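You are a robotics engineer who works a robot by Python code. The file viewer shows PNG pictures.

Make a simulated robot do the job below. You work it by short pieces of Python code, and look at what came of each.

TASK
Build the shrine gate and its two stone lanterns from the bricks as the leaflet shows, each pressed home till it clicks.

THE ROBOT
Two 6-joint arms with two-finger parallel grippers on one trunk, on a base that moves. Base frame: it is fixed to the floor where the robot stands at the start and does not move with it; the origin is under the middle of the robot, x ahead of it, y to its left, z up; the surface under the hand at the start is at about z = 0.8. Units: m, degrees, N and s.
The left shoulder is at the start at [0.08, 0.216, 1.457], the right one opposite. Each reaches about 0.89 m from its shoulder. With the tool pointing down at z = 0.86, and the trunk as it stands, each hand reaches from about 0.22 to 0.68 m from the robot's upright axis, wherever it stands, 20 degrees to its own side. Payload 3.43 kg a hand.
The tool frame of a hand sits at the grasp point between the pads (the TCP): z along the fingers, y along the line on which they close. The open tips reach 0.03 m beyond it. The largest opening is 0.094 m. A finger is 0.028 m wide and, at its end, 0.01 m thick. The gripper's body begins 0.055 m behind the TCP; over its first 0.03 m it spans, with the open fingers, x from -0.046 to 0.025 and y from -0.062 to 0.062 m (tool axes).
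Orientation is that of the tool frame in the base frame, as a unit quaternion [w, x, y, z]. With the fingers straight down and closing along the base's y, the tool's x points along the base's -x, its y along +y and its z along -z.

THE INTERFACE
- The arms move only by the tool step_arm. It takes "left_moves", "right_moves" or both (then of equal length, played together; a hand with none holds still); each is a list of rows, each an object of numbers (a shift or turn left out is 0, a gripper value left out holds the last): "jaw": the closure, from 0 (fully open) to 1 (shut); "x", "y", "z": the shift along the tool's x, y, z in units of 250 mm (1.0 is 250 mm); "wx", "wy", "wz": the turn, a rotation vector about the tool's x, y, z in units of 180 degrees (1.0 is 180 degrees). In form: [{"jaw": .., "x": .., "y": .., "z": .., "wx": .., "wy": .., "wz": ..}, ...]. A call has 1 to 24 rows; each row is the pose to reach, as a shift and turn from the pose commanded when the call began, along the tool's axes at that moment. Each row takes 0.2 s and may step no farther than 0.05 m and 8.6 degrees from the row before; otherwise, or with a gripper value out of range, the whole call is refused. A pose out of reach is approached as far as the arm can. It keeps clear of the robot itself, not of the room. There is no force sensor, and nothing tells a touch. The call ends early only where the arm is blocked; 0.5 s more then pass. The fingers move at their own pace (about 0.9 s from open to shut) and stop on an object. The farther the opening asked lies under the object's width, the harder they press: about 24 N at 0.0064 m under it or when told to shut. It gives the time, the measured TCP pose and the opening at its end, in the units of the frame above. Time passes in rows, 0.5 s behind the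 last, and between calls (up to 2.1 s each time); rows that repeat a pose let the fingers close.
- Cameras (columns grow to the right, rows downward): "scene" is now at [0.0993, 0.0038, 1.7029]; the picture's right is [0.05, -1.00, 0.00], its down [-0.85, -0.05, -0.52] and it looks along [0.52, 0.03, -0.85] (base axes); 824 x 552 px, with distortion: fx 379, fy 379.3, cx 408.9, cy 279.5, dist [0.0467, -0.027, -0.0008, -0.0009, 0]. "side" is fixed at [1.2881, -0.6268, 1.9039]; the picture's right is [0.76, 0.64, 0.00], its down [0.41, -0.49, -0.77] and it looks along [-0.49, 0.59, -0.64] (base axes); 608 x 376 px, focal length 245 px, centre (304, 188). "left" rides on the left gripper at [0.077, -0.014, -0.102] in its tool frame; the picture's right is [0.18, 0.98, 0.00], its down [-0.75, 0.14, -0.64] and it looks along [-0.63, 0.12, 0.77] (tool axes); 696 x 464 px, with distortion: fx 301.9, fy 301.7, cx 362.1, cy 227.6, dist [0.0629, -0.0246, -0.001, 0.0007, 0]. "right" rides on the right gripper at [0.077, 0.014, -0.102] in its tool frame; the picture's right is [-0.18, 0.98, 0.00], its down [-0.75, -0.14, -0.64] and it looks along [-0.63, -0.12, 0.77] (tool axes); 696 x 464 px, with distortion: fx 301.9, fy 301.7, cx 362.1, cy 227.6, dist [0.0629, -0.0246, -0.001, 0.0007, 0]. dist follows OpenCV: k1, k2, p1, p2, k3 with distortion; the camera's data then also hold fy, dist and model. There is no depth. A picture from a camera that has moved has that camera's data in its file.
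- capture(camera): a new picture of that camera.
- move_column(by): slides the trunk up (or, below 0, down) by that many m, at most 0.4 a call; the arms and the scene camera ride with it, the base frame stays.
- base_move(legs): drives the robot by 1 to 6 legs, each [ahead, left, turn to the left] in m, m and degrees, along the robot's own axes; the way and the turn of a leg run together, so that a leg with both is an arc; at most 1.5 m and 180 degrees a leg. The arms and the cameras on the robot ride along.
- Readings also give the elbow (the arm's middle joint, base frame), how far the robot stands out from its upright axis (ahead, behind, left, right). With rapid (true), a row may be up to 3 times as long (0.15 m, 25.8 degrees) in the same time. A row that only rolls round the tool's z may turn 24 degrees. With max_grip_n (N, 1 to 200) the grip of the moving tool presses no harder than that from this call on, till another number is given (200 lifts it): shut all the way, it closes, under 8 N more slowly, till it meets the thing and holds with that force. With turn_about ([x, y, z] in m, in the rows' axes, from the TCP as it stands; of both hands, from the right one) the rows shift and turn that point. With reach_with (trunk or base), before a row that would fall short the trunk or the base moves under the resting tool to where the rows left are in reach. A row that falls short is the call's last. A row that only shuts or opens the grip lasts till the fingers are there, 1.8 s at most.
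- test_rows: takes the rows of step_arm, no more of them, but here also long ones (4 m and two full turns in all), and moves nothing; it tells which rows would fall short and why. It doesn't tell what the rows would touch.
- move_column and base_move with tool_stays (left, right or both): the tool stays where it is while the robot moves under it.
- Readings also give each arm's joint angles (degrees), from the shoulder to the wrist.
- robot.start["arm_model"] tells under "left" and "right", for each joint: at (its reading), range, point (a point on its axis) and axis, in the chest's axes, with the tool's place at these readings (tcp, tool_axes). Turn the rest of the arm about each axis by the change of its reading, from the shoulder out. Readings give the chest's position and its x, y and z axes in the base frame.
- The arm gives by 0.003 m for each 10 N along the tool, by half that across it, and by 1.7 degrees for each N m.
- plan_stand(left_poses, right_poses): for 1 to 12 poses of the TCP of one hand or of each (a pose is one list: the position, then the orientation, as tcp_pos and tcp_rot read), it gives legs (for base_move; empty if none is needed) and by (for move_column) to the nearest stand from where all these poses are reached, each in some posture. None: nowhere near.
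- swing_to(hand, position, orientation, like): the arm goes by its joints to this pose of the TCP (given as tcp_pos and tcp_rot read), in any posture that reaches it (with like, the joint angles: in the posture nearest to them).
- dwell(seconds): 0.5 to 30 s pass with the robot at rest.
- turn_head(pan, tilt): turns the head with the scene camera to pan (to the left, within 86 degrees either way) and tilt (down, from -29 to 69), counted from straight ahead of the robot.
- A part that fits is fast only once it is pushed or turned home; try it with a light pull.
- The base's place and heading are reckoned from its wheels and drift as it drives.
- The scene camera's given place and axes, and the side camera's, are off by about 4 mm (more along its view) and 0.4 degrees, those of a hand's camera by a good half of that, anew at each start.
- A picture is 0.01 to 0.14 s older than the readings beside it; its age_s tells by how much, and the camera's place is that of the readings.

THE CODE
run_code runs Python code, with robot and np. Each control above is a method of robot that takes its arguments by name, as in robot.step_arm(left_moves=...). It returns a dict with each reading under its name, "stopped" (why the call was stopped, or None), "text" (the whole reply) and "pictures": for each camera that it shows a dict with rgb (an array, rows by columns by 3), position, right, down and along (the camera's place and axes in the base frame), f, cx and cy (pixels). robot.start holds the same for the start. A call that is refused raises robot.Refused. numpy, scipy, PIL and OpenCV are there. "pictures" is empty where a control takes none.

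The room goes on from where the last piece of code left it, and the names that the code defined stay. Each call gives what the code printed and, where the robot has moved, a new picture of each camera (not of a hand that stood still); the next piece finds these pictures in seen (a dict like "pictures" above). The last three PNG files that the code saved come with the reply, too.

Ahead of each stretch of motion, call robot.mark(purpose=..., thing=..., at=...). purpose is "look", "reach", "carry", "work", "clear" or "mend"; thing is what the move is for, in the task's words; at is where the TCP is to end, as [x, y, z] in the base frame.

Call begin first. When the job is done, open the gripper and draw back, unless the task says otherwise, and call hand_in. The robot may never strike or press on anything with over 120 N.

Request:
begin()

```text
The code runs in /workdir/runs/start0.
clock: 0.0
left_tcp_pos: [0.5216, 0.2795, 1.013]
left_tcp_rot: [0.0, 0.0, 1.0, 0.0]
left_grip_width: 0.0942
left_joint angles: [8.2, 17.1, 0.0, 97.4, 0.0, -114.5, -8.2]
left_elbow: [0.2192, 0.2359, 1.1201]
right_tcp_pos: [0.5353, -0.1032, 1.0136]
right_tcp_rot: [0.001, 0.0, 1.0, 0.0]
right_grip_width: 0.0939
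right_joint angles: [-13.8, 20.5, 0.0, 92.4, 0.0, -112.8, 13.8]
right_elbow: [0.2371, -0.1759, 1.1304]
trunk travel left (down, up): [-0.788, 0.052]
robot x, y, heading: [0.0021, 0.0001, -0.1]
stands out: [0.582, 0.332, 0.341, 0.304]
chest position: [0.0005, -0.0, 1.4566]
chest axes: [[1.0, 0.0, -0.0002], [0.0, 1.0, 0.0], [0.0002, 0.0, 1.0]]
head pan, tilt: [3.1, 58.5]
at 0 s; pictures: scene, right, left, side
```

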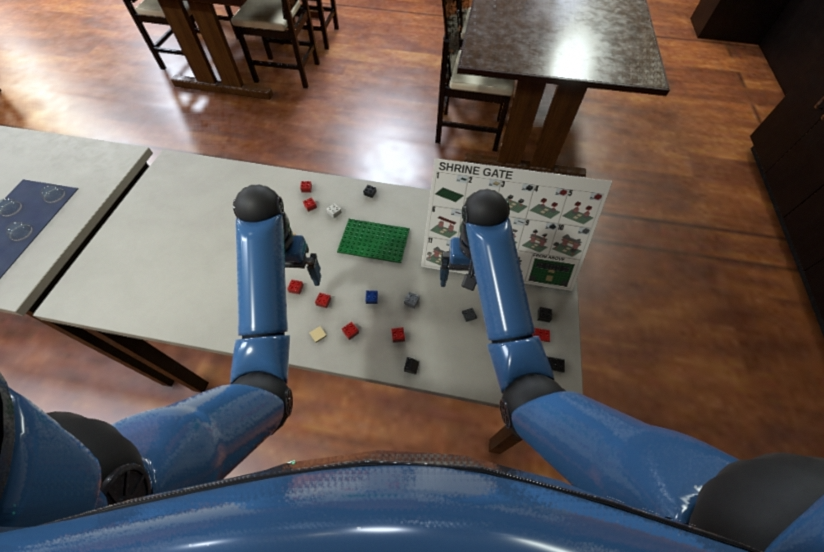

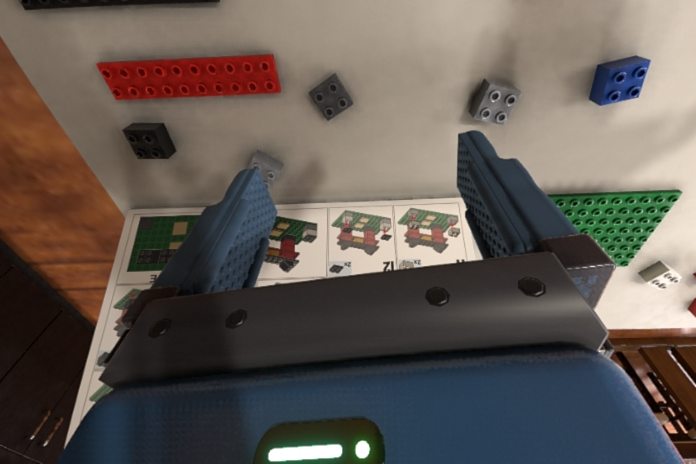

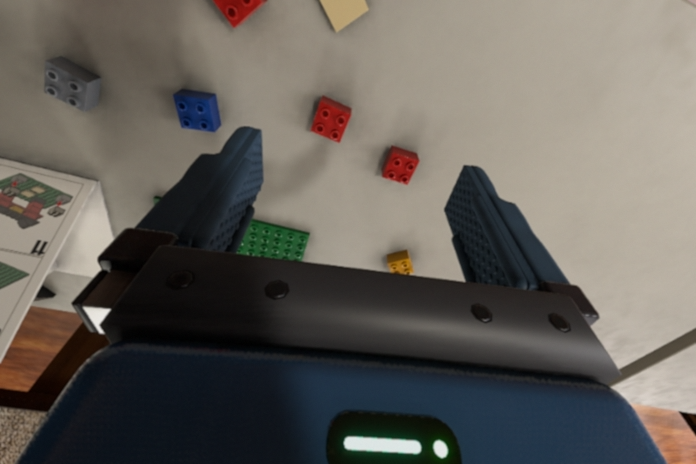

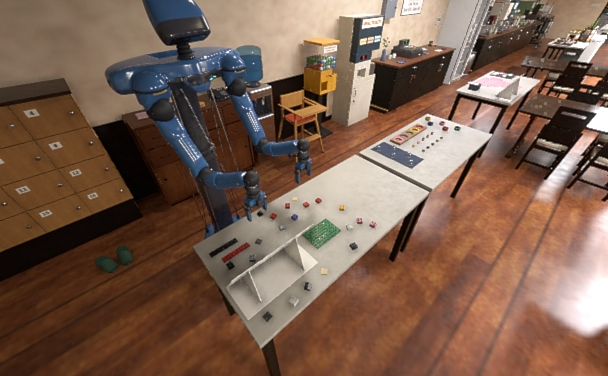

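```python
from PIL import Image
import cv2, os
print(os.getcwd())
P=robot.start['pictures']
for k,v in P.items():
    print(k,{a:(b if a!='rgb' else b.shape) for a,b in v.items()})
print({k:v for k,v in robot.start.items() if k not in('pictures','text')})
def crop(img,box,s,name):
    im=Image.fromarray(img).crop(box)
    im=im.resize((int(im.width*s),int(im.height*s)),Image.LANCZOS); im.save(name)
crop(P['scene']['rgb'],(410,145,630,305),5,'a.png')
crop(P['side']['rgb'],(180,160,440,360),5,'b.png')
crop(P['scene']['rgb'],(220,160,600,410),3.5,'c.png')
```

```text
/workdir/runs/start0
scene {'position': array([0.0993, 0.0038, 1.7029]), 'right': array([ 0.0547, -0.9985,  0.    ]), 'down': array([-0.8512, -0.0467, -0.5228]), 'along': array([ 0.522 ,  0.0286, -0.8525]), 'f': 379.0, 'cx': 408.9, 'cy': 279.5, 'fy': 379.3, 'dist': array([ 0.0467, -0.027 , -0.0008, -0.0009,  0.    ]), 'model': 'radial', 'age_s': 0.025, 'rgb': (552, 824, 3)}
right {'position': array([ 0.4593, -0.0901,  1.1152]), 'right': array([0.184 , 0.9829, 0.001 ]), 'down': array([ 0.754 , -0.1418,  0.6414]), 'along': array([ 0.6305, -0.1171, -0.7673]), 'f': 301.9, 'cx': 362.1, 'cy': 227.6, 'fy': 301.7, 'dist': array([ 0.0629, -0.0246, -0.001 ,  0.0007,  0.    ]), 'model': 'radial', 'age_s': 0.043, 'rgb': (464, 696, 3)}
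left {'position': array([0.4459, 0.2649, 1.1159]), 'right': array([-1.863e-01,  9.825e-01,  2.000e-04]), 'down': array([0.7524, 0.1425, 0.6431]), 'along': array([ 0.6319,  0.1199, -0.7657]), 'f': 301.9, 'cx': 362.1, 'cy': 227.6, 'fy': 301.7, 'dist': array([ 0.0629, -0.0246, -0.001 ,  0.0007,  0.    ]), 'model': 'radial', 'age_s': 0.038, 'rgb': (464, 696, 3)}
side {'position': array([ 1.2881, -0.6268,  1.9039]), 'right': array([0.7643, 0.6449, 0.    ]), 'down': array([ 0.4136, -0.4901, -0.7673]), 'along': array([-0.4948,  0.5864, -0.6413]), 'f': 245.2, 'cx': 304.0, 'cy': 188.0, 'age_s': 0.096, 'rgb': (376, 608, 3)}
{'stopped': None, 'clock': 0.0, 'left_tcp_pos': [0.5216, 0.2795, 1.013], 'left_tcp_rot': [0.0, 0.0, 1.0, 0.0], 'left_grip_width': 0.0942, 'left_joint angles': [8.2, 17.1, 0.0, 97.4, 0.0, -114.5, -8.2], 'left_elbow': [0.2192, 0.2359, 1.1201], 'right_tcp_pos': [0.5353, -0.1032, 1.0136], 'right_tcp_rot': [0.001, 0.0, 1.0, 0.0], 'right_grip_width': 0.0939, 'right_joint angles': [-13.8, 20.5, 0.0, 92.4, 0.0, -112.8, 13.8], 'right_elbow': [0.2371, -0.1759, 1.1304], 'trunk travel left (down, up)': [-0.788, 0.052], 'robot x, y, heading': [0.0021, 0.0001, -0.1], 'stands out': [0.582, 0.332, 0.341, 0.304], 'chest position': [0.0005, -0.0, 1.4566], 'chest axes': [[1.0, 0.0, -0.0002], [0.0, 1.0, 0.0], [0.0002, 0.0, 1.0]], 'head pan, tilt': [3.1, 58.5], 'arm_model': {'left': {'at': [8.21, 17.07, 0.0, 97.41, 0.0, -114.48, -8.21], 'range': [[-107.0, 107.0], [-66.0, 124.0], [0.0, 0.0], [2.0, 147.0], [-164.0, 164.0], [-115.0, 115.0], [-172.0, 172.0]], 'point': [[0.0796, 0.2156, 0.1021], [0.0796, 0.2156, 0.0002], [0.1113, 0.2201, -0.1037], [0.2201, 0.2358, -0.3353], [0.3268, 0.2512, -0.3269], [0.5212, 0.2793, -0.2373], [0.5213, 0.2793, -0.3073]], 'axis': [[-0.0002, 0.0, 1.0], [0.1428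, -0.9898, 0.0], [0.0, 0.0, 0.0], [0.1428, -0.9898, 0.0], [-0.9006, -0.1299, -0.4147], [0.1428, -0.9898, 0.0], [-0.0003, -0.0001, 1.0]], 'slides': [False, False, False, False, False, False, False], 'tcp': [0.5213, 0.2793, -0.4423], 'tool_axes': [[-1.0, 0.0, -0.0003], [0.0, 1.0, 0.0001], [0.0003, 0.0001, -1.0]]}, 'right': {'at': [-13.85, 20.46, 0.0, 92.35, 0.0, -112.8, 13.84], 'range': [[-107.0, 107.0], [-66.0, 124.0], [0.0, 0.0], [2.0, 147.0], [-164.0, 164.0], [-115.0, 115.0], [-172.0, 172.0]], 'point': [[0.0796, -0.2157, 0.1021], [0.0796, -0.2157, 0.0002], [0.1166, -0.2066, -0.1016], [0.2364, -0.1771, -0.3264], [0.3413, -0.1512, -0.3211], [0.5345, -0.1036, -0.2373], [0.5345, -0.1036, -0.3073]], 'axis': [[0.0002, 0.0, -1.0], [0.2393, -0.9709, 0.0], [0.0, 0.0, 0.0], [0.2393, -0.9709, 0.0], [0.8949, 0.2206, 0.3878], [0.2393, -0.9709, 0.0001], [0.0003, 0.0, -1.0]], 'slides': [False, False, False, False, False, False, False], 'tcp': [0.5346, -0.1036, -0.4423], 'tool_axes': [[-1.0, 0.0, -0.0003], [0.0, 1.0, 0.0], [0.0003, 0.0, -1.0]]}}}
at 0 s; pictures: a.png, b.png, c.png
```

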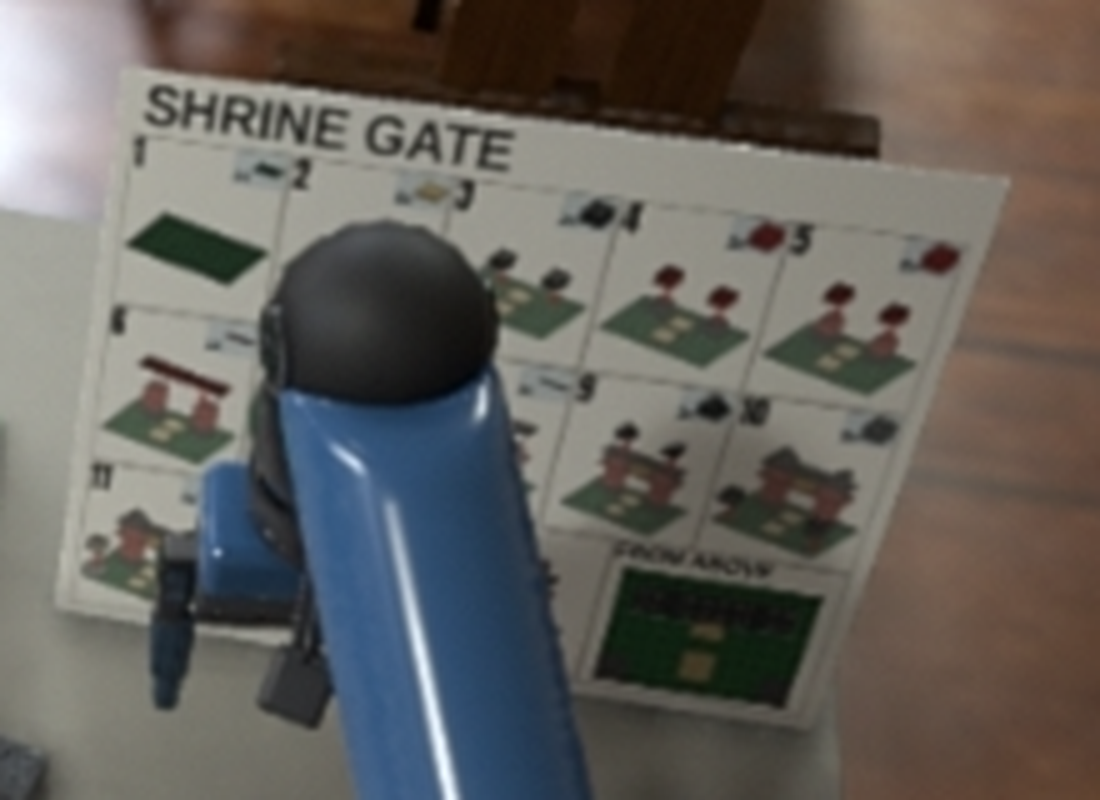

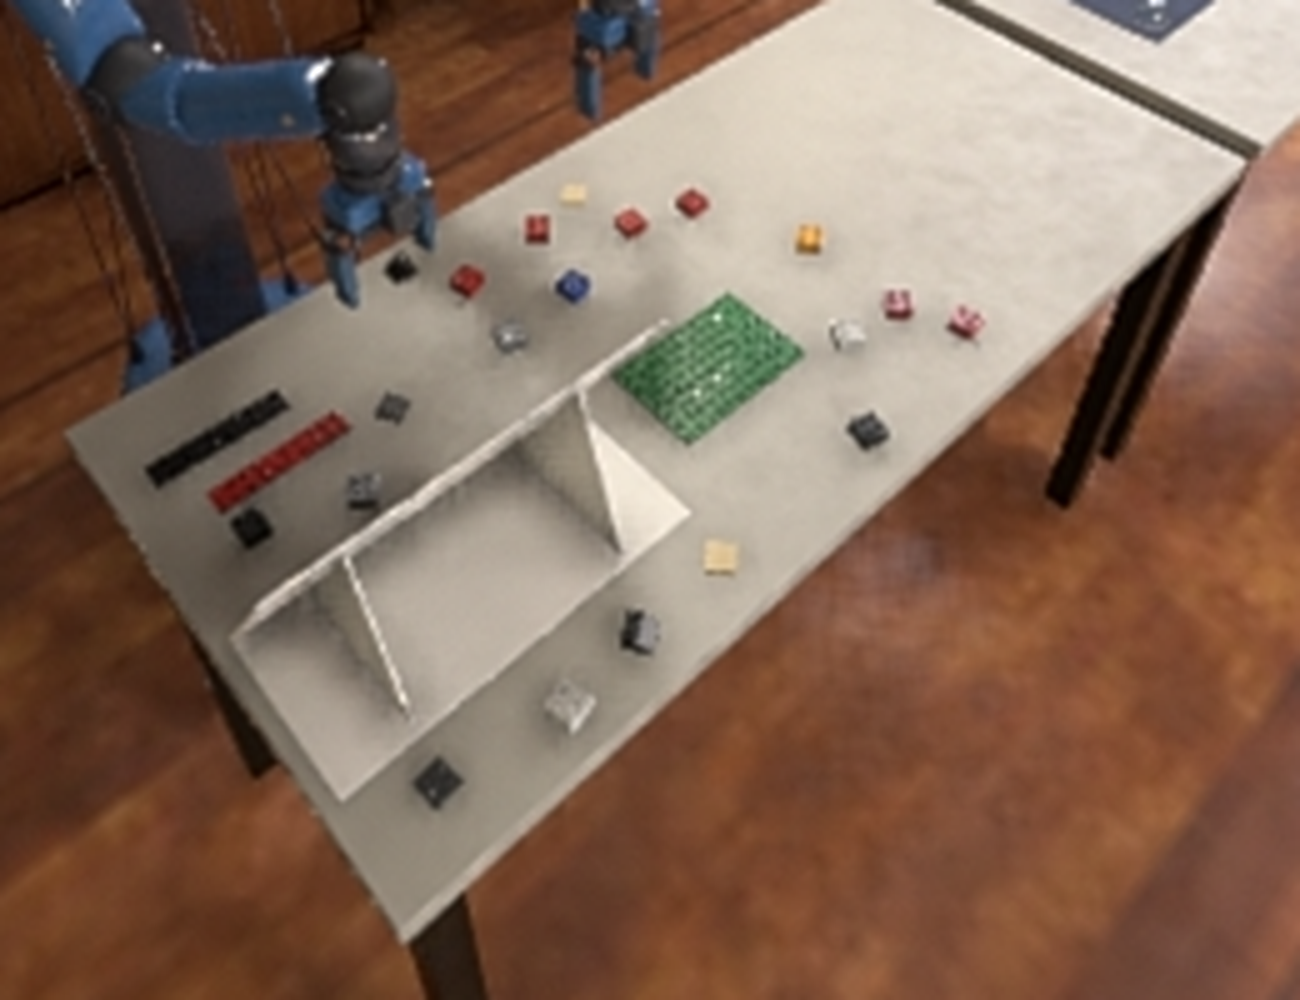

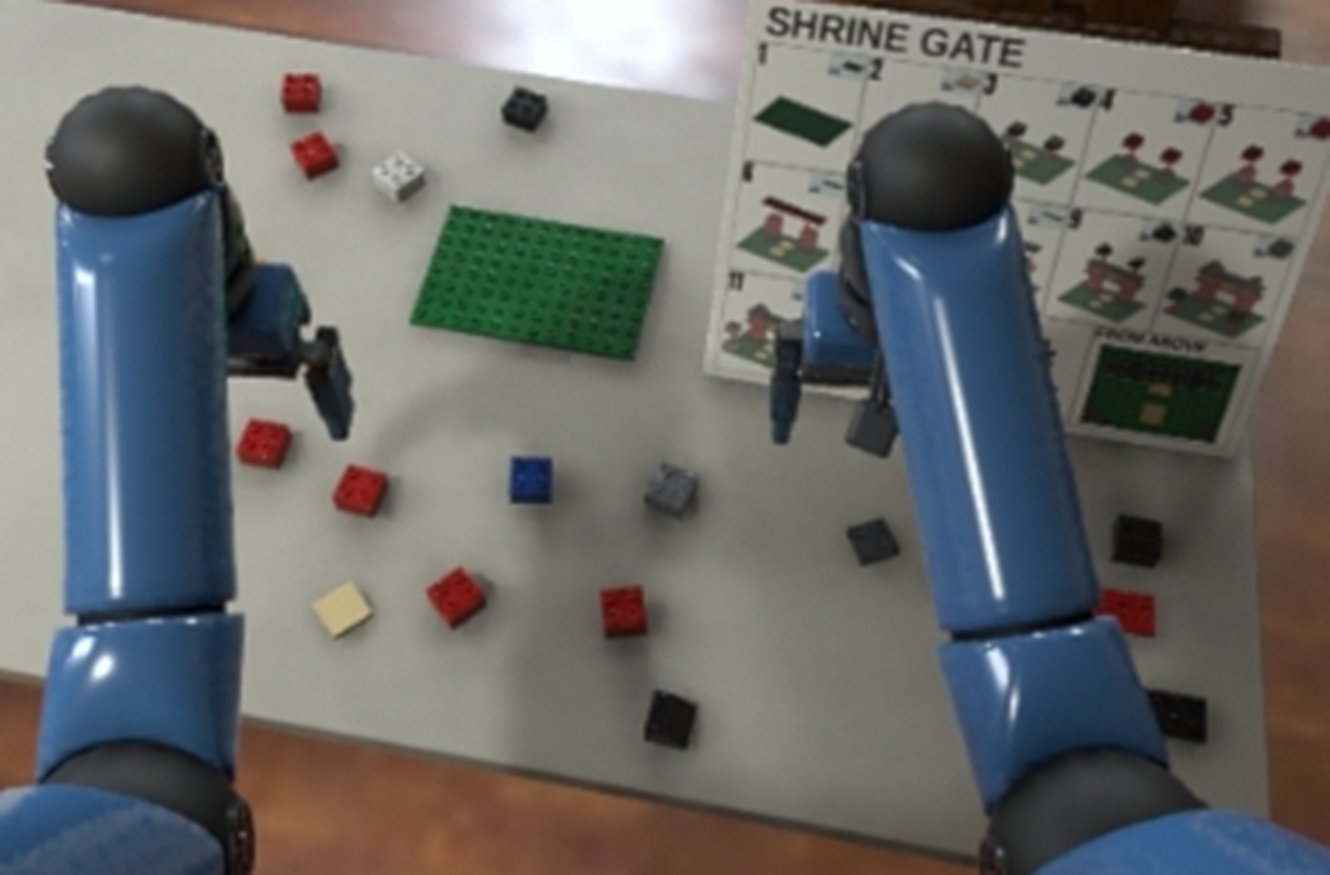

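```python
from scipy.spatial.transform import Rotation as Rot
np.set_printoptions(precision=4,suppress=True,linewidth=160)
def Kof(c): return np.array([[c['f'],0,c['cx']],[0,c.get('fy',c['f']),c['cy']],[0,0,1.]])
def Dof(c): return np.array(c.get('dist',np.zeros(5)),float)
def Rof(c): return np.stack([c['right'],c['down'],c['along']],1)
def ray(c,uv):
    uv=np.array(uv,float).reshape(-1,1,2)
    n=cv2.undistortPointsIter(uv,Kof(c),Dof(c),None,None,(cv2.TERM_CRITERIA_COUNT|cv2.TERM_CRITERIA_EPS,50,1e-9)).reshape(-1,2)
    d=np.c_[n,np.ones(len(n))]@Rof(c).T
    return d/np.linalg.norm(d,axis=1,keepdims=True)
def onz(c,uv,z):
    d=ray(c,uv); p=np.array(c['position'])
    return p+d*((z-p[2])/d[:,2:3])
def proj(c,X):
    X=np.array(X,float).reshape(-1,3)
    Y=(X-c['position'])@Rof(c)
    uv,_=cv2.projectPoints(Y,np.zeros(3),np.zeros(3),Kof(c),Dof(c))
    return uv.reshape(-1,2)
def tri(obs):
    A=np.zeros((3,3));b=np.zeros(3)
    for c,uv in obs:
        d=ray(c,uv)[0];M=np.eye(3)-np.outer(d,d);A+=M;b+=M@c['position']
    X=np.linalg.solve(A,b)
    return X,[np.round(proj(c,X)[0]-uv,1) for c,uv in obs]
S=P['scene'];SD=P['side'];L=P['left'];R=P['right']
def cS(u,v): return (220+u/3.5-.5,160+v/3.5-.5)
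def cD(u,v): return (180+u/5-.5,160+v/5-.5)
def cA(u,v): return (410+u/5-.5,145+v/5-.5)
print('plate corners')
for a,b in [((411,323),(730,292)),((452,206),(806,353)),((664,239),(688,445)),((634,360),(610,378))]:
    print(tri([(S,cS(*a)),(SD,cD(*b))]))
print('blue',tri([(S,cS(531,476)),(SD,cD(573,283)),(L,(196,108)),(R,(621,77))]))
print('gray',tri([(S,cS(672,484)),(SD,cD(510,334)),(L,(70,80)),(R,(497,100))]))
print('leaf TL',tri([(S,cA(124,70)),(SD,cD(668,320))]))
print('leaf TR',tri([(S,cA(1009,177)),(SD,cD(255,608))]))
print('leaf BL',tri([(S,cA(57,608)),(R,(462,198))]))
print('leaf BR',tri([(S,cA(810,728)),(R,(132,209))]))
print('table', onz(SD,[cD(66,433),cD(403,940),cD(1250,160)],0.8))
for n,uv in dict(tan=(720,556),slope=(640,630),clear=(568,705),dg=(438,782),blk=(868,428),wh=(846,332),r1=(898,303),r2=(966,321),orange=(808,238)).items():
    print(n,onz(SD,cD(*uv),0.815))
```

```text
plate corners
(array([0.7267, 0.2441, 0.81  ]), [array([0.7, 0.5]), array([ 0.3, -0.2])])
(array([0.8511, 0.2254, 0.8104]), [array([1.2, 0.9]), array([ 0.6, -0.5])])
(array([0.8255, 0.0381, 0.809 ]), [array([1.5, 1. ]), array([ 0.9, -0.6])])
(array([0.7006, 0.0553, 0.8064]), [array([1.7, 1.1]), array([ 0.9, -0.5])])
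blue (array([0.5783, 0.1265, 0.8171]), [array([1.5, 2.7]), array([0.6, 0.1]), array([-1.6,  2.3]), array([5.6, 1.4])])
gray (array([0.5763, 0.0198, 0.817 ]), [array([1.2, 3. ]), array([ 0.7, -0.1]), array([-2.7,  3.8]), array([2.7, 1.3])])
leaf TL (array([ 0.8354, -0.021 ,  1.065 ]), [array([1.3, 1. ]), array([ 0.7, -0.5])])
leaf TR (array([ 0.7823, -0.4348,  1.0657]), [array([3.1, 0.9]), array([ 1.9, -0.5])])
leaf BL (array([0.7212, 0.0025, 0.7649]), [array([-0.1,  0.3]), array([-0. ,  0.6])])
leaf BR (array([ 0.6288, -0.4023,  0.8169]), [array([-0.1,  1.1]), array([0.5, 2.4])])
table [[ 0.2907 -0.3887  0.8   ]
 [ 0.9371 -0.4795  0.8   ]
 [ 1.1227  0.9124  0.8   ]]
tan [[ 0.9318 -0.0553  0.815 ]]
slope [[ 0.9206 -0.1657  0.815 ]]
clear [[ 0.9165 -0.2619  0.815 ]]
dg [[ 0.8761 -0.3825  0.815 ]]
blk [[0.9622 0.1718 0.815 ]]
wh [[0.8703 0.2734 0.815 ]]
r1 [[0.8933 0.3526 0.815 ]]
r2 [[0.9693 0.3793 0.815 ]]
orange [[0.7492 0.3763 0.815 ]]
at 0 s; pictures: none, as the robot has not moved
```

```python
im=Image.fromarray(R['rgb']).crop((110,190,480,300)).rotate(180); im.resize((im.width*4,im.height*4),Image.LANCZOS).save('a.png')
crop(R['rgb'],(0,0,696,200),2.2,'b.png')
crop(L['rgb'],(0,0,480,290),3,'c.png')
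import inspect
print([m for m in dir(robot) if not m.startswith('_')])
```

```text
['Refused', 'start']
at 0 s; pictures: a.png, b.png, c.png
```

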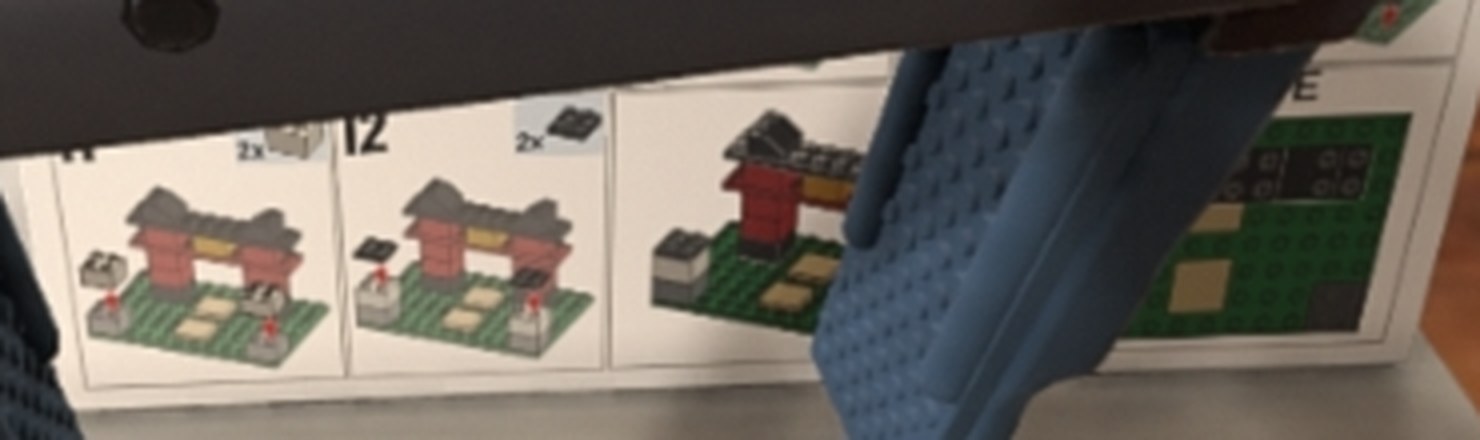

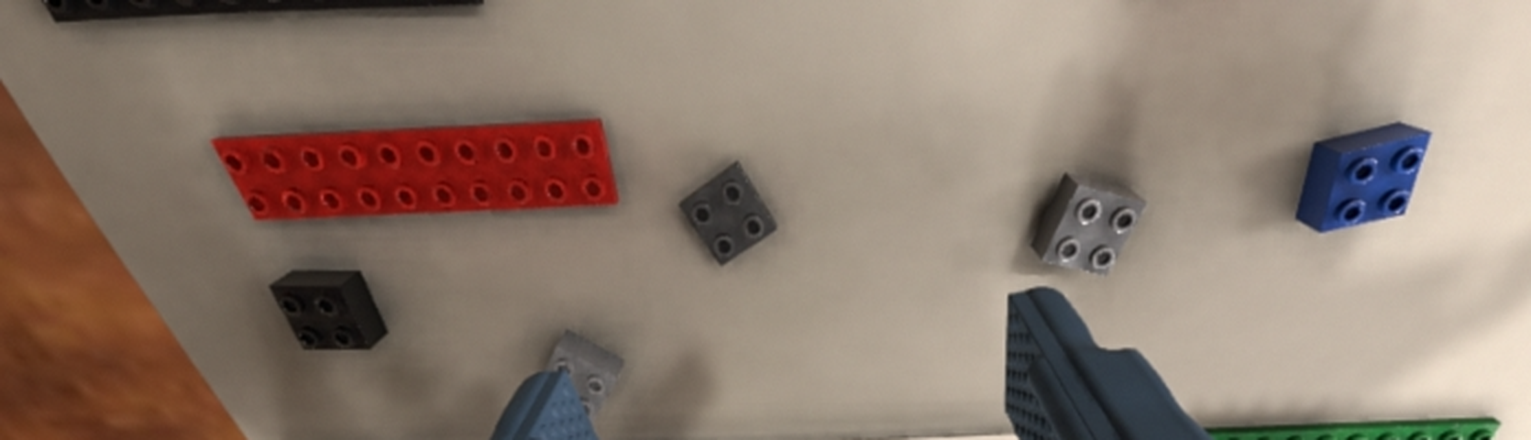

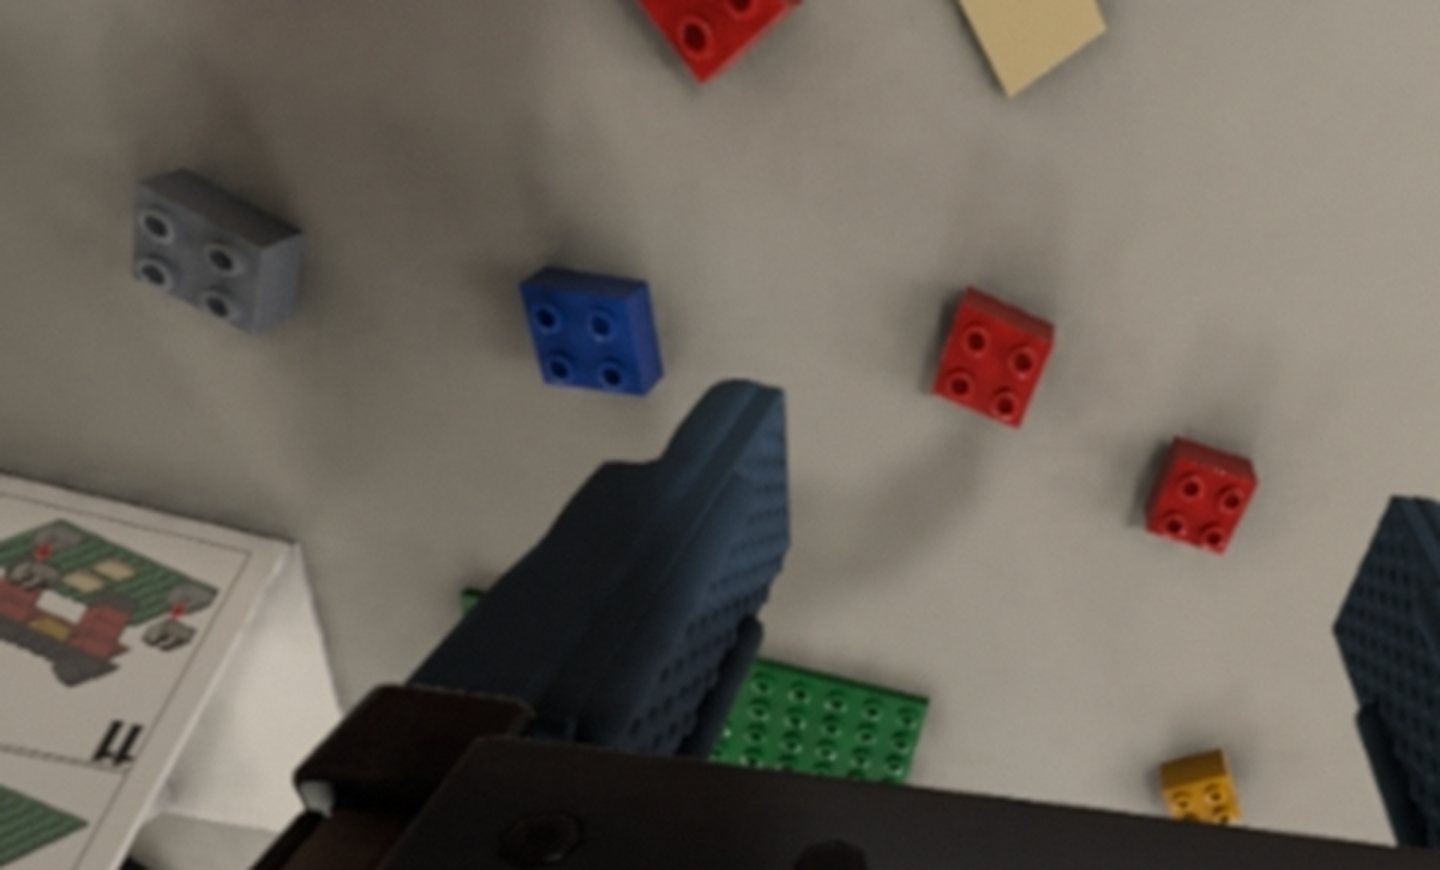

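```python
def q2R(q): return Rot.from_quat([q[1],q[2],q[3],q[0]])
def R2q(r): q=r.as_quat(); return [float(q[3]),float(q[0]),float(q[1]),float(q[2])]
def pose(rd,h): return np.array(rd[h+'_tcp_pos'],float),q2R(rd[h+'_tcp_rot'])
last=robot.start
CMD={h:pose(last,h) for h in('left','right')}
JAW={'left':0.,'right':0.}
HE={}
for h in('left','right'):
    p,r=pose(last,h);c=P[h]
    HE[h]=(r.inv().apply(c['position']-p), r.inv()*Rot.from_matrix(Rof(c)))
    print(h,HE[h][0],HE[h][1].as_matrix().T)
R0=Rot.from_quat([0,1,0,0])
def down(yaw,pitch=0):  # yaw about base z; pitch>0: fingers lean forward
    return Rot.from_euler('z',yaw,degrees=True)*Rot.from_euler('y',-pitch,degrees=True)*R0
def camat(h,p,r):
    c=dict(P[h]);c['position']=p+r.apply(HE[h][0]);M=(r*HE[h][1]).as_matrix()
    c['right'],c['down'],c['along']=M[:,0],M[:,1],M[:,2];return c
def w2j(w): return float(np.clip(1-w/0.094,0,1))
def interp(p0,r0,p1,r1,n):
    rv=(r0.inv()*r1).as_rotvec()
    return [(p0+(p1-p0)*t,r0*Rot.from_rotvec(rv*t)) for t in np.arange(1,n+1)/n]
def seg(p0,r0,p1,r1,v=0.045,w=8.0,nmin=1):
    n=max(nmin,int(np.ceil(np.linalg.norm(p1-p0)/v-1e-6)),int(np.ceil(np.degrees((r0.inv()*r1).magnitude())/w-1e-6)))
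    return interp(p0,r0,p1,r1,n)
def torows(h,poses,jaws=None):
    p0,r0=CMD[h];rows=[]
    for i,(p,r) in enumerate(poses):
        d=r0.inv().apply(p-p0)/0.25;w=(r0.inv()*r).as_rotvec()/np.pi
        row=dict(x=float(d[0]),y=float(d[1]),z=float(d[2]),wx=float(w[0]),wy=float(w[1]),wz=float(w[2]))
        if jaws is not None and jaws[i] is not None: row['jaw']=float(jaws[i])
        rows.append(row)
    return rows
def status(rd,hs=('left','right')):
    for h in hs:
        p,r=pose(rd,h)
        print(h,'tcp',p,'err mm',np.round((p-CMD[h][0])*1000,1),'rot err',np.round(np.degrees((r*CMD[h][1].inv()).as_rotvec()),2),'w',rd[h+'_grip_width'],'j',rd[h+'_joint angles'])
    print('stopped',rd['stopped'],'clock',rd['clock'],'base',rd['robot x, y, heading'],'chest',rd['chest position'])
def play(h,poses,jaws=None,**kw):
    global last
    for i in range(0,len(poses),24):
        ps=poses[i:i+24];js=None if jaws is None else jaws[i:i+24]
        rd=robot.step_arm(**{h+'_moves':torows(h,ps,js)},**kw);last=rd
        CMD[h]=ps[-1]
        if js is not None:
            for j in js:
                if j is not None: JAW[h]=j
        if rd['stopped']:
            print('STOP',rd['text']);break
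    return rd
# leaflet
TL=np.array([0.8354,-0.021,1.065]);TR=np.array([0.7823,-0.4348,1.0657])
BL=onz(S,cA(57,608),0.805)[0];BR=onz(S,cA(810,728),0.805)[0];print(BL,BR)
ex=(TR-TL)/np.linalg.norm(TR-TL);ey=((BL+BR)-(TL+TR))/2;Hh=np.linalg.norm(ey);ey-=ex*(ex@ey);ey/=np.linalg.norm(ey);nz=np.cross(ex,ey);print(ex,ey,nz,Hh)
def LP(a,b): return TL+(TR-TL)*a+ey*Hh*b
tgt=LP(0.5,0.66)
for d,ang in[(0.25,22),(0.27,24),(0.23,22)]:
    pc=tgt-nz*d
    Rc=Rot.from_matrix(np.stack([-ex,-ey,nz],1))*Rot.from_euler('x',-ang,degrees=True)
    rt=Rc*HE['right'][1].inv();pt=pc-rt.apply(HE['right'][0])
    c=camat('right',pt,rt)
    print(d,pt,rt.as_matrix()[:,2],'\n',proj(c,[LP(a,b) for b in(0.1,0.4,1) for a in (0,1)]).round(0).tolist())
    print(robot.test_rows(right_moves=torows('right',[(pt,rt)]))['text'])
```

```text
left [ 0.0757 -0.0146 -0.1029] [[ 0.1863  0.9825 -0.0002]
 [-0.7524  0.1425 -0.6431]
 [-0.6319  0.1199  0.7657]]
right [ 0.0758  0.0131 -0.1018] [[-0.184   0.9829 -0.0007]
 [-0.7553 -0.1418 -0.6398]
 [-0.629  -0.1172  0.7685]]
[0.6955 0.0023 0.805 ] [ 0.6394 -0.4087  0.805 ]
[-0.1273 -0.9919  0.0017] [-0.4787  0.0599 -0.8759] [ 0.8687 -0.1123 -0.4824] 0.29729739356236184
0.25 [ 0.6226 -0.2031  0.993 ] [ 0.6809 -0.0893 -0.7269] 
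 [[582.0, 291.0], [143.0, 291.0], [611.0, 201.0], [114.0, 201.0], [696.0, -73.0], [30.0, -72.0]]
every row is in reach
0.27 [ 0.6059 -0.201   1.007 ] [ 0.7057 -0.0924 -0.7025] 
 [[567.0, 269.0], [157.0, 269.0], [595.0, 184.0], [130.0, 184.0], [678.0, -79.0], [48.0, -78.0]]
every row is in reach
0.23 [ 0.64   -0.2054  0.9833] [ 0.6809 -0.0893 -0.7269] 
 [[598.0, 304.0], [127.0, 304.0], [631.0, 209.0], [94.0, 209.0], [725.0, -85.0], [1.0, -84.0]]
every row is in reach
at 0 s; pictures: scene, side
```

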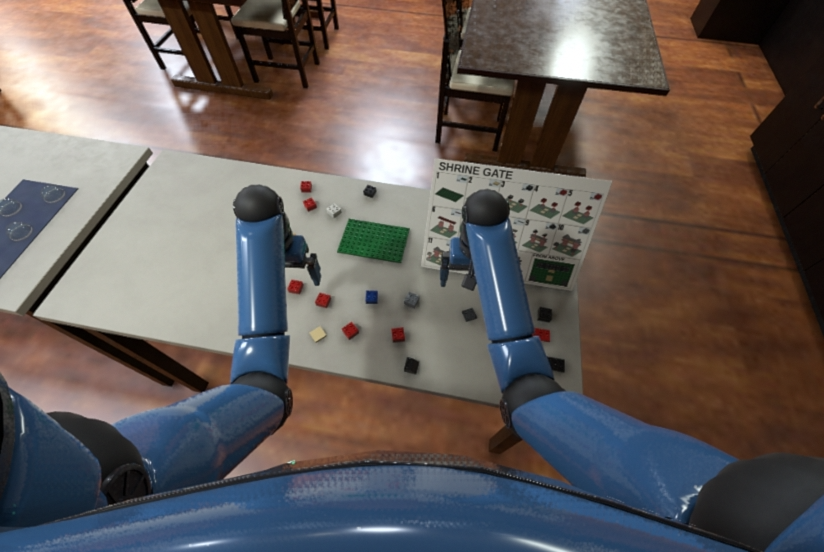

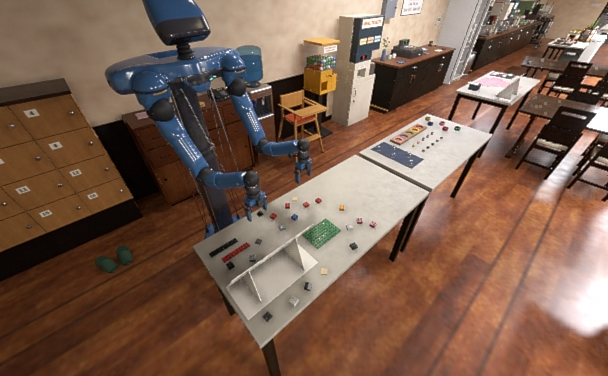

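```python
def viewpose(tgt,d,ang):
    pc=tgt-nz*d
    Rc=Rot.from_matrix(np.stack([-ex,-ey,nz],1))*Rot.from_euler('x',-ang,degrees=True)
    rt=Rc*HE['right'][1].inv();return pc-rt.apply(HE['right'][0]),rt
pA,rA=viewpose(LP(0.5,0.70),0.24,12)
print(pA,proj(camat('right',pA,rA),[LP(a,b) for b in(0.1,0.4,0.7,1) for a in (0,1)]).round(0).tolist())
robot.mark(purpose='look',thing='leaflet',at=pA.tolist())
rd=play('right',seg(*CMD['right'],pA,rA));status(rd)
print(rd['pictures'].keys())
cA1=robot.capture(camera='right')['pictures']['right']
def rect(c,name,a0=0,a1=1,b0=0,b1=1,res=4000):
    W=int(0.417*(a1-a0)*res);H=int(Hh*(b1-b0)*res)
    a,b=np.meshgrid(np.linspace(a0,a1,W),np.linspace(b0,b1,H))
    X=TL+(TR-TL)*a[...,None]+ey*Hh*b[...,None]
    uv=proj(c,X).reshape(H,W,2).astype(np.float32)
    Image.fromarray(cv2.remap(c['rgb'],uv[...,0],uv[...,1],cv2.INTER_CUBIC)).save(name)
rect(cA1,'a.png',-0.03,1.03,0.3,1.03)
```

```text
[ 0.6201 -0.2029  0.9562] [[602.0, 370.0], [123.0, 370.0], [619.0, 273.0], [106.0, 273.0], [640.0, 161.0], [85.0, 161.0], [666.0, 28.0], [59.0, 28.0]]
left tcp [0.5218 0.2791 1.0128] err mm [ 0.2 -0.4 -0.2] rot err [0. 0. 0.] w 0.0942 j [8.2, 17.1, 0.0, 97.3, 0.0, -114.4, -8.2]
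right tcp [ 0.6205 -0.2031  0.9559] err mm [ 0.4 -0.2 -0.3] rot err [-0.11  0.06 -0.11] w 0.0939 j [-3.6, 11.8, 0.0, 88.3, -6.7, -67.5, 1.1]
stopped None clock 1.5 base [0.0021, 0.0001, -0.1] chest [-0.0003, 0.0, 1.4567]
dict_keys([])
at 2 s; pictures: scene, right, side, a.png
```

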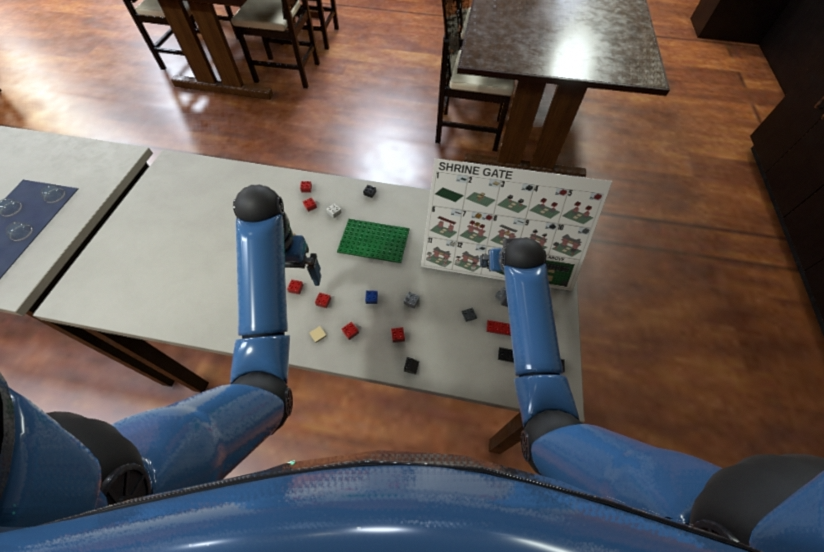

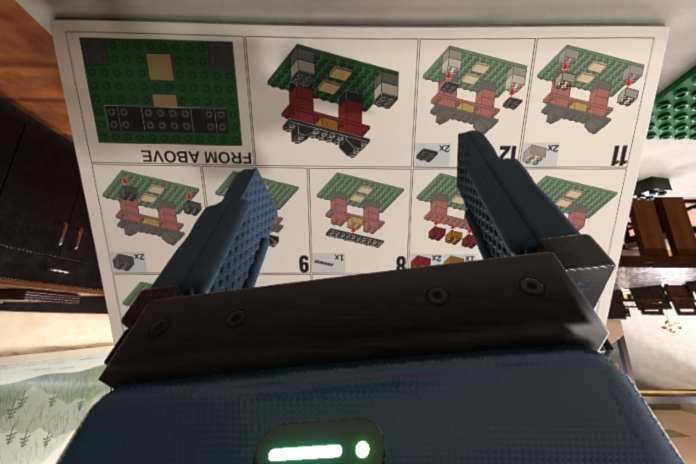

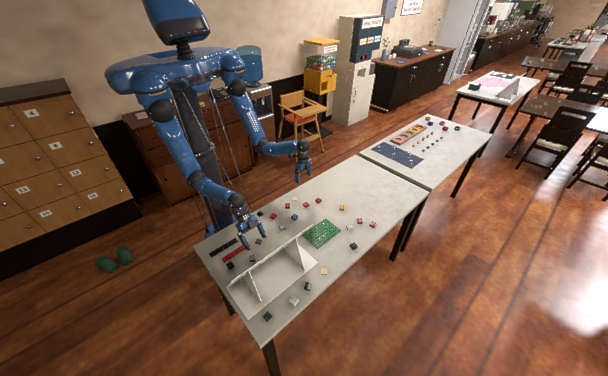

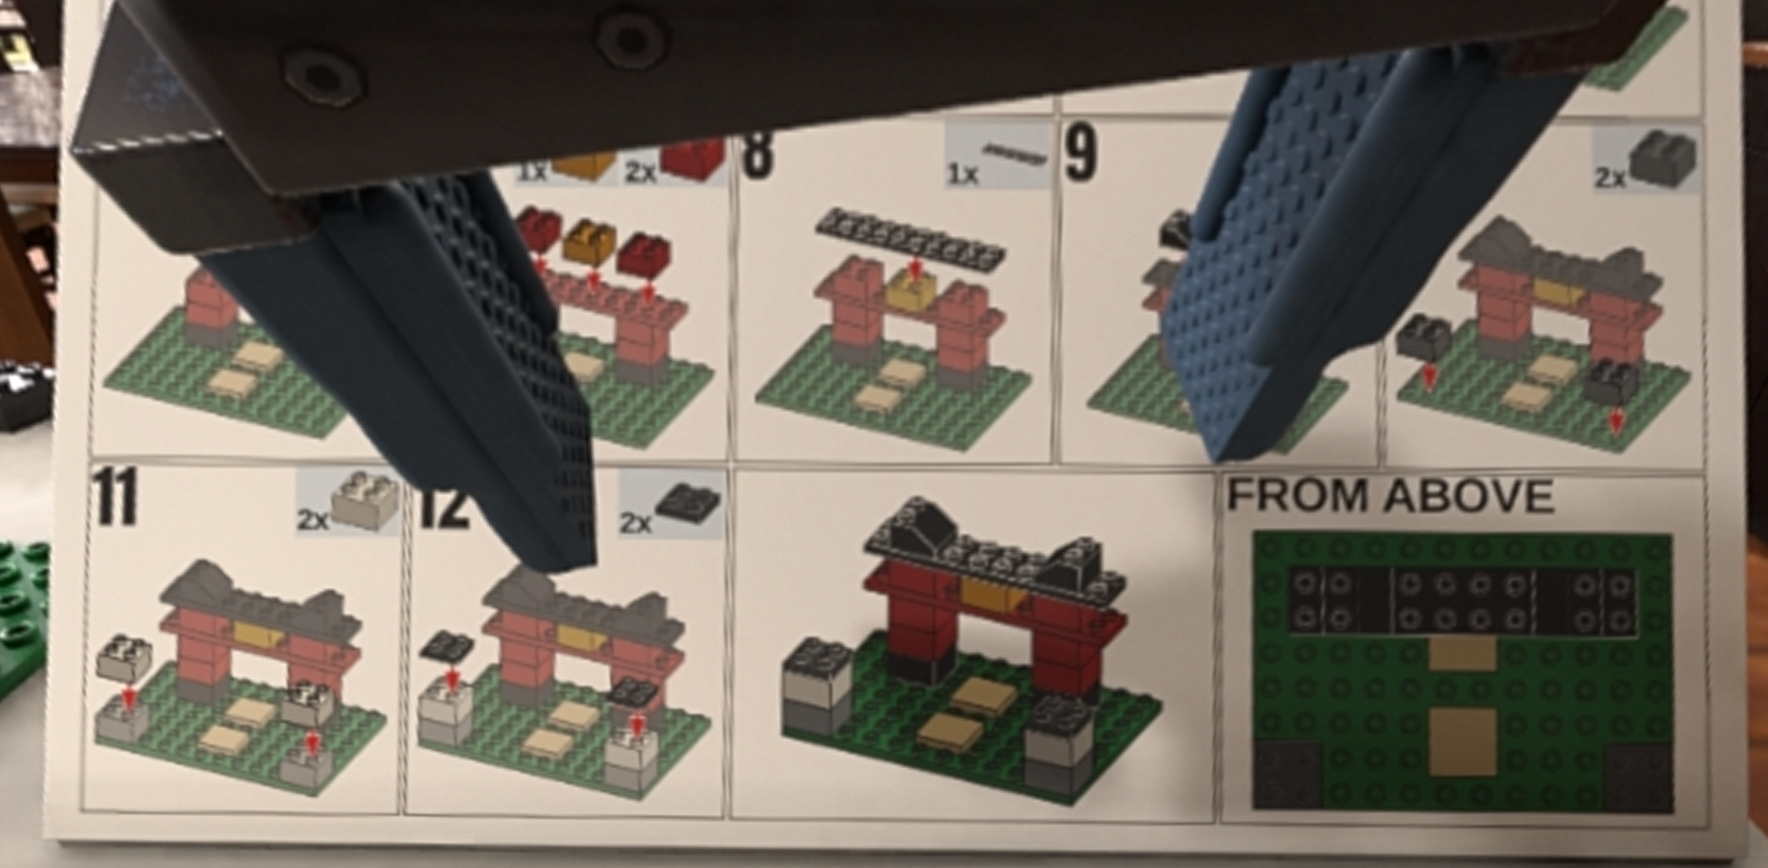

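```python
rect(cA1,'a.png',0.38,1.02,0.66,1.0,res=6000)
S2=seen['scene']
rect(S2,'b.png',0,1,0,0.72,res=3600)
rect(cA1,'c.png',0.2,0.62,0.38,0.7,res=8000)
```

```text
at 2 s; pictures: a.png, b.png, c.png
```

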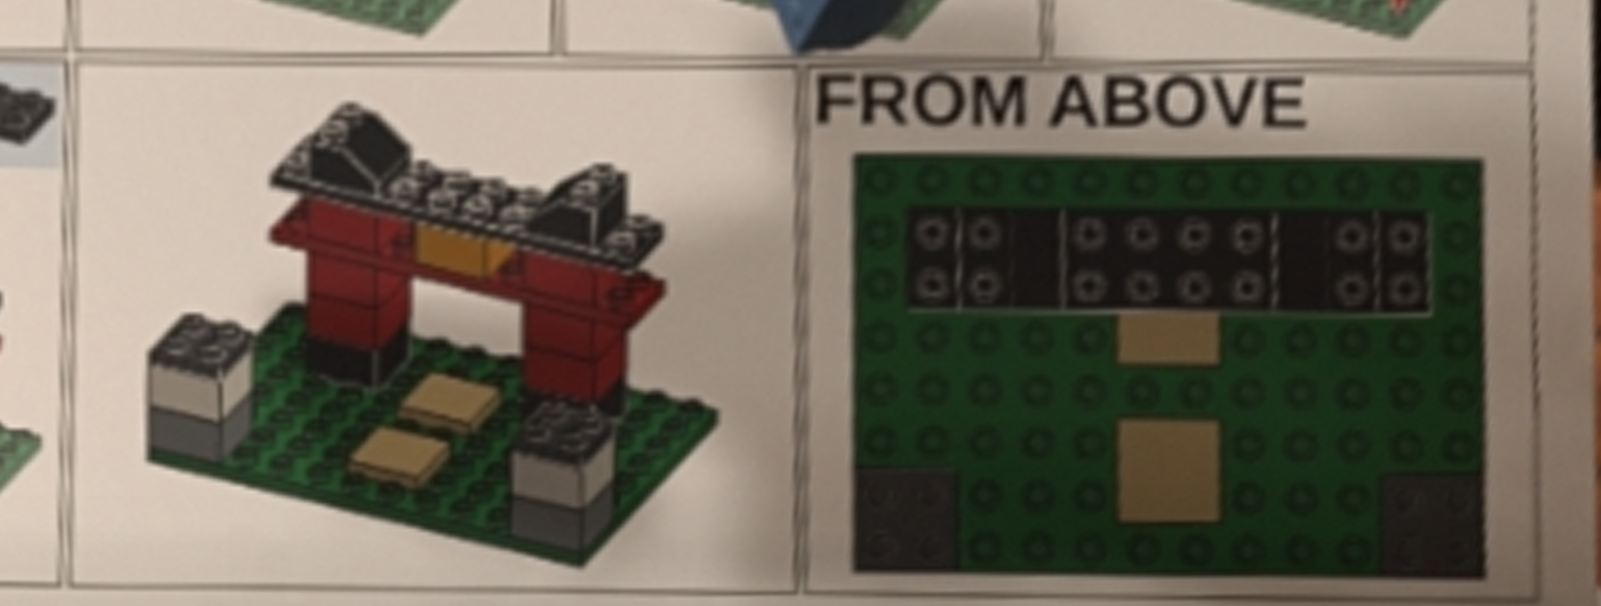

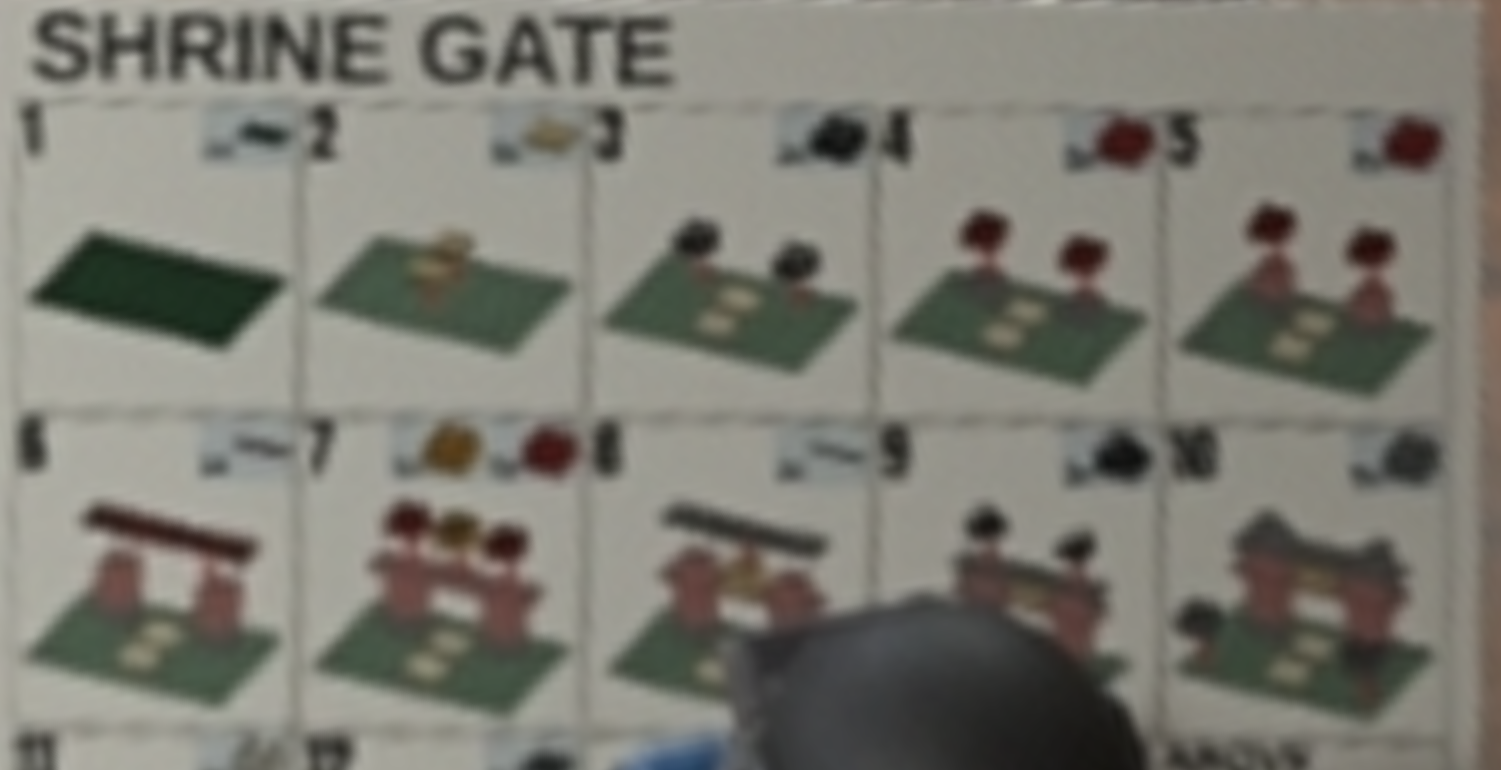

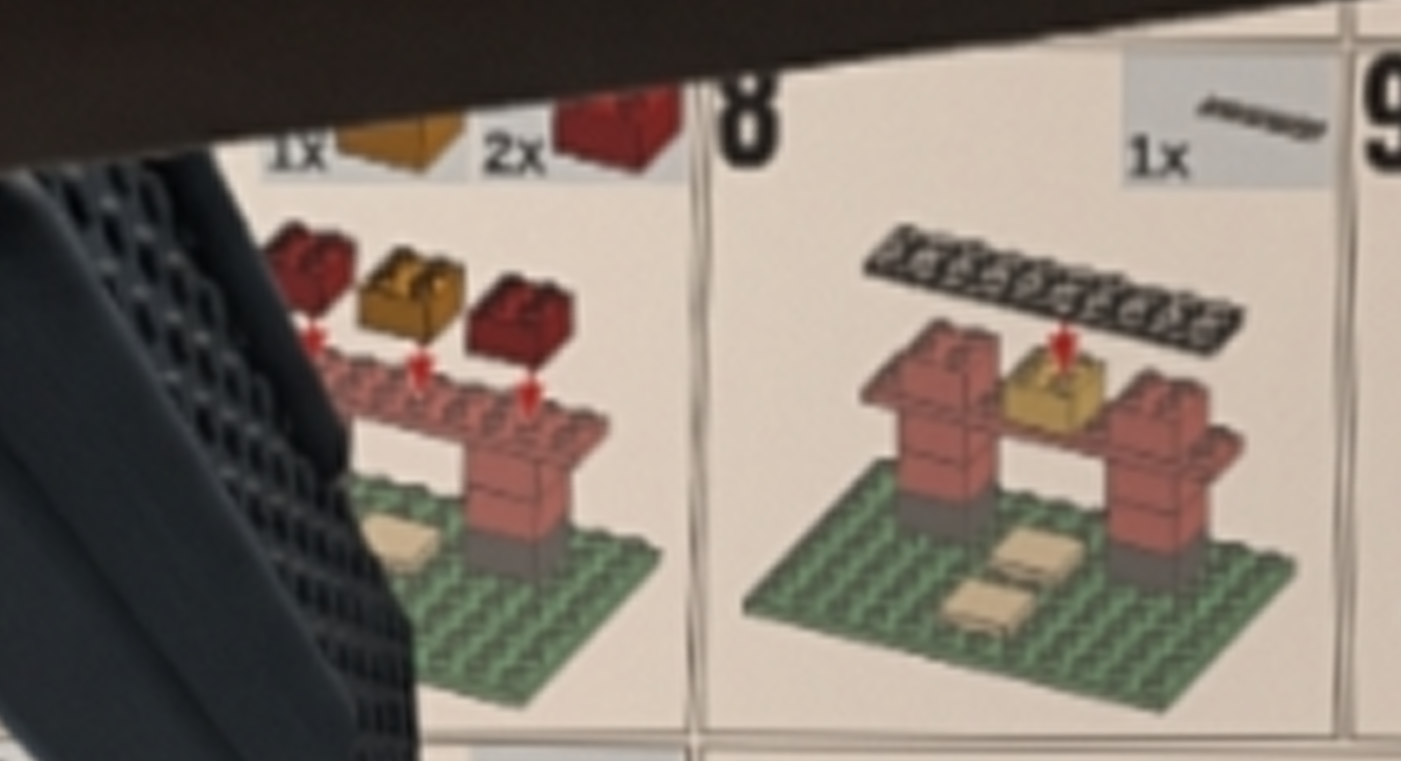

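```python
print('dining top',onz(S,[(458,69),(668,92),(472,0),(645,0)],0.75))
print('dining foot',onz(S,[(466,157),(586,172)],0.0))
print('chair legs',onz(S,[(437,144),(497,152)],0.0))
print('cabinet',onz(S,[(751,147),(824,270),(692,28),(745,40)],0.0))
print('other table foot',onz(S,[(172,82),(270,98),(305,88)],0.0))
print('our leg',onz(S,[(494,450),(200,388)],0.0), onz(SD,[(272,375),(392,258)],0))
crop(SD['rgb'],(90,0,330,300),4,'a.png')
crop(S['rgb'],(400,0,824,400),3,'b.png')
def PQ(p,r): return [float(x) for x in p]+R2q(r)
for nm,p in dict(plate=(0.82,0.2,0.84),tan=(0.93,-0.055,0.835),blk=(0.962,0.172,0.835),dg=(0.876,-0.38,0.835),white=(0.917,-0.262,0.835)).items():
    for h in('left','right'):
        r=robot.plan_stand(**{h+'_poses':[PQ(p,down(-7.5))]})
        print(nm,h,r['text'][:300])
```

```text
dining top [[ 1.7745 -0.1205  0.75  ]
 [ 1.644  -0.9812  0.75  ]
 [ 2.4021 -0.1998  0.75  ]
 [ 2.4445 -1.0953  0.75  ]]
dining foot [[ 2.0977 -0.2601  0.    ]
 [ 1.9944 -1.0094  0.    ]]
chair legs [[ 2.2139 -0.069   0.    ]
 [ 2.1552 -0.4644  0.    ]]
cabinet [[ 2.2774 -2.1211  0.    ]
 [ 1.318  -2.1203  0.    ]
 [ 3.801  -2.2318  0.    ]
 [ 3.6344 -2.618   0.    ]]
other table foot [[2.7794 1.9312 0.    ]
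 [2.638  1.1587 0.    ]
 [2.7766 0.9287 0.    ]]
our leg [[ 0.342  -0.333   0.    ]
 [ 0.5283  0.9534  0.    ]] [[ 0.8548 -0.4274  0.    ]
 [ 1.0614  0.8734  0.    ]]
plate left legs: [[0.15, 0.0, 0.0], [0.0, 0.0, -30.0]]
by: -0.2
plate right legs: [[0.225, 0.225, 0.0], [0.0, 0.0, 15.0]]
by: -0.2
tan left legs: [[0.225, 0.15, 0.0], [0.0, 0.0, -90.0]]
by: -0.2
tan right legs: [[0.15, 0.0, 0.0], [0.0, 0.0, 60.0]]
by: -0.2
blk left legs: [[0.225, 0.075, 0.0], [0.0, 0.0, -15.0]]
by: -0.3
blk right legs: [[0.225, 0.3, 0.0], [0.0, 0.0, 60.0]]
by: -0.2
dg left legs: [[0.525, -0.675, 0.0]]
by: 0.0
dg right legs: [[0.15, 0.0, 0.0], [0.0, 0.0, 30.0]]
by: -0.3
white left legs: [[0.6, -0.675, 0.0]]
by: 0.0
white right legs: [[0.15, 0.0, 0.0], [0.0, 0.0, 30.0]]
by: -0.3
at 2 s; pictures: scene, side, a.png, b.png
```

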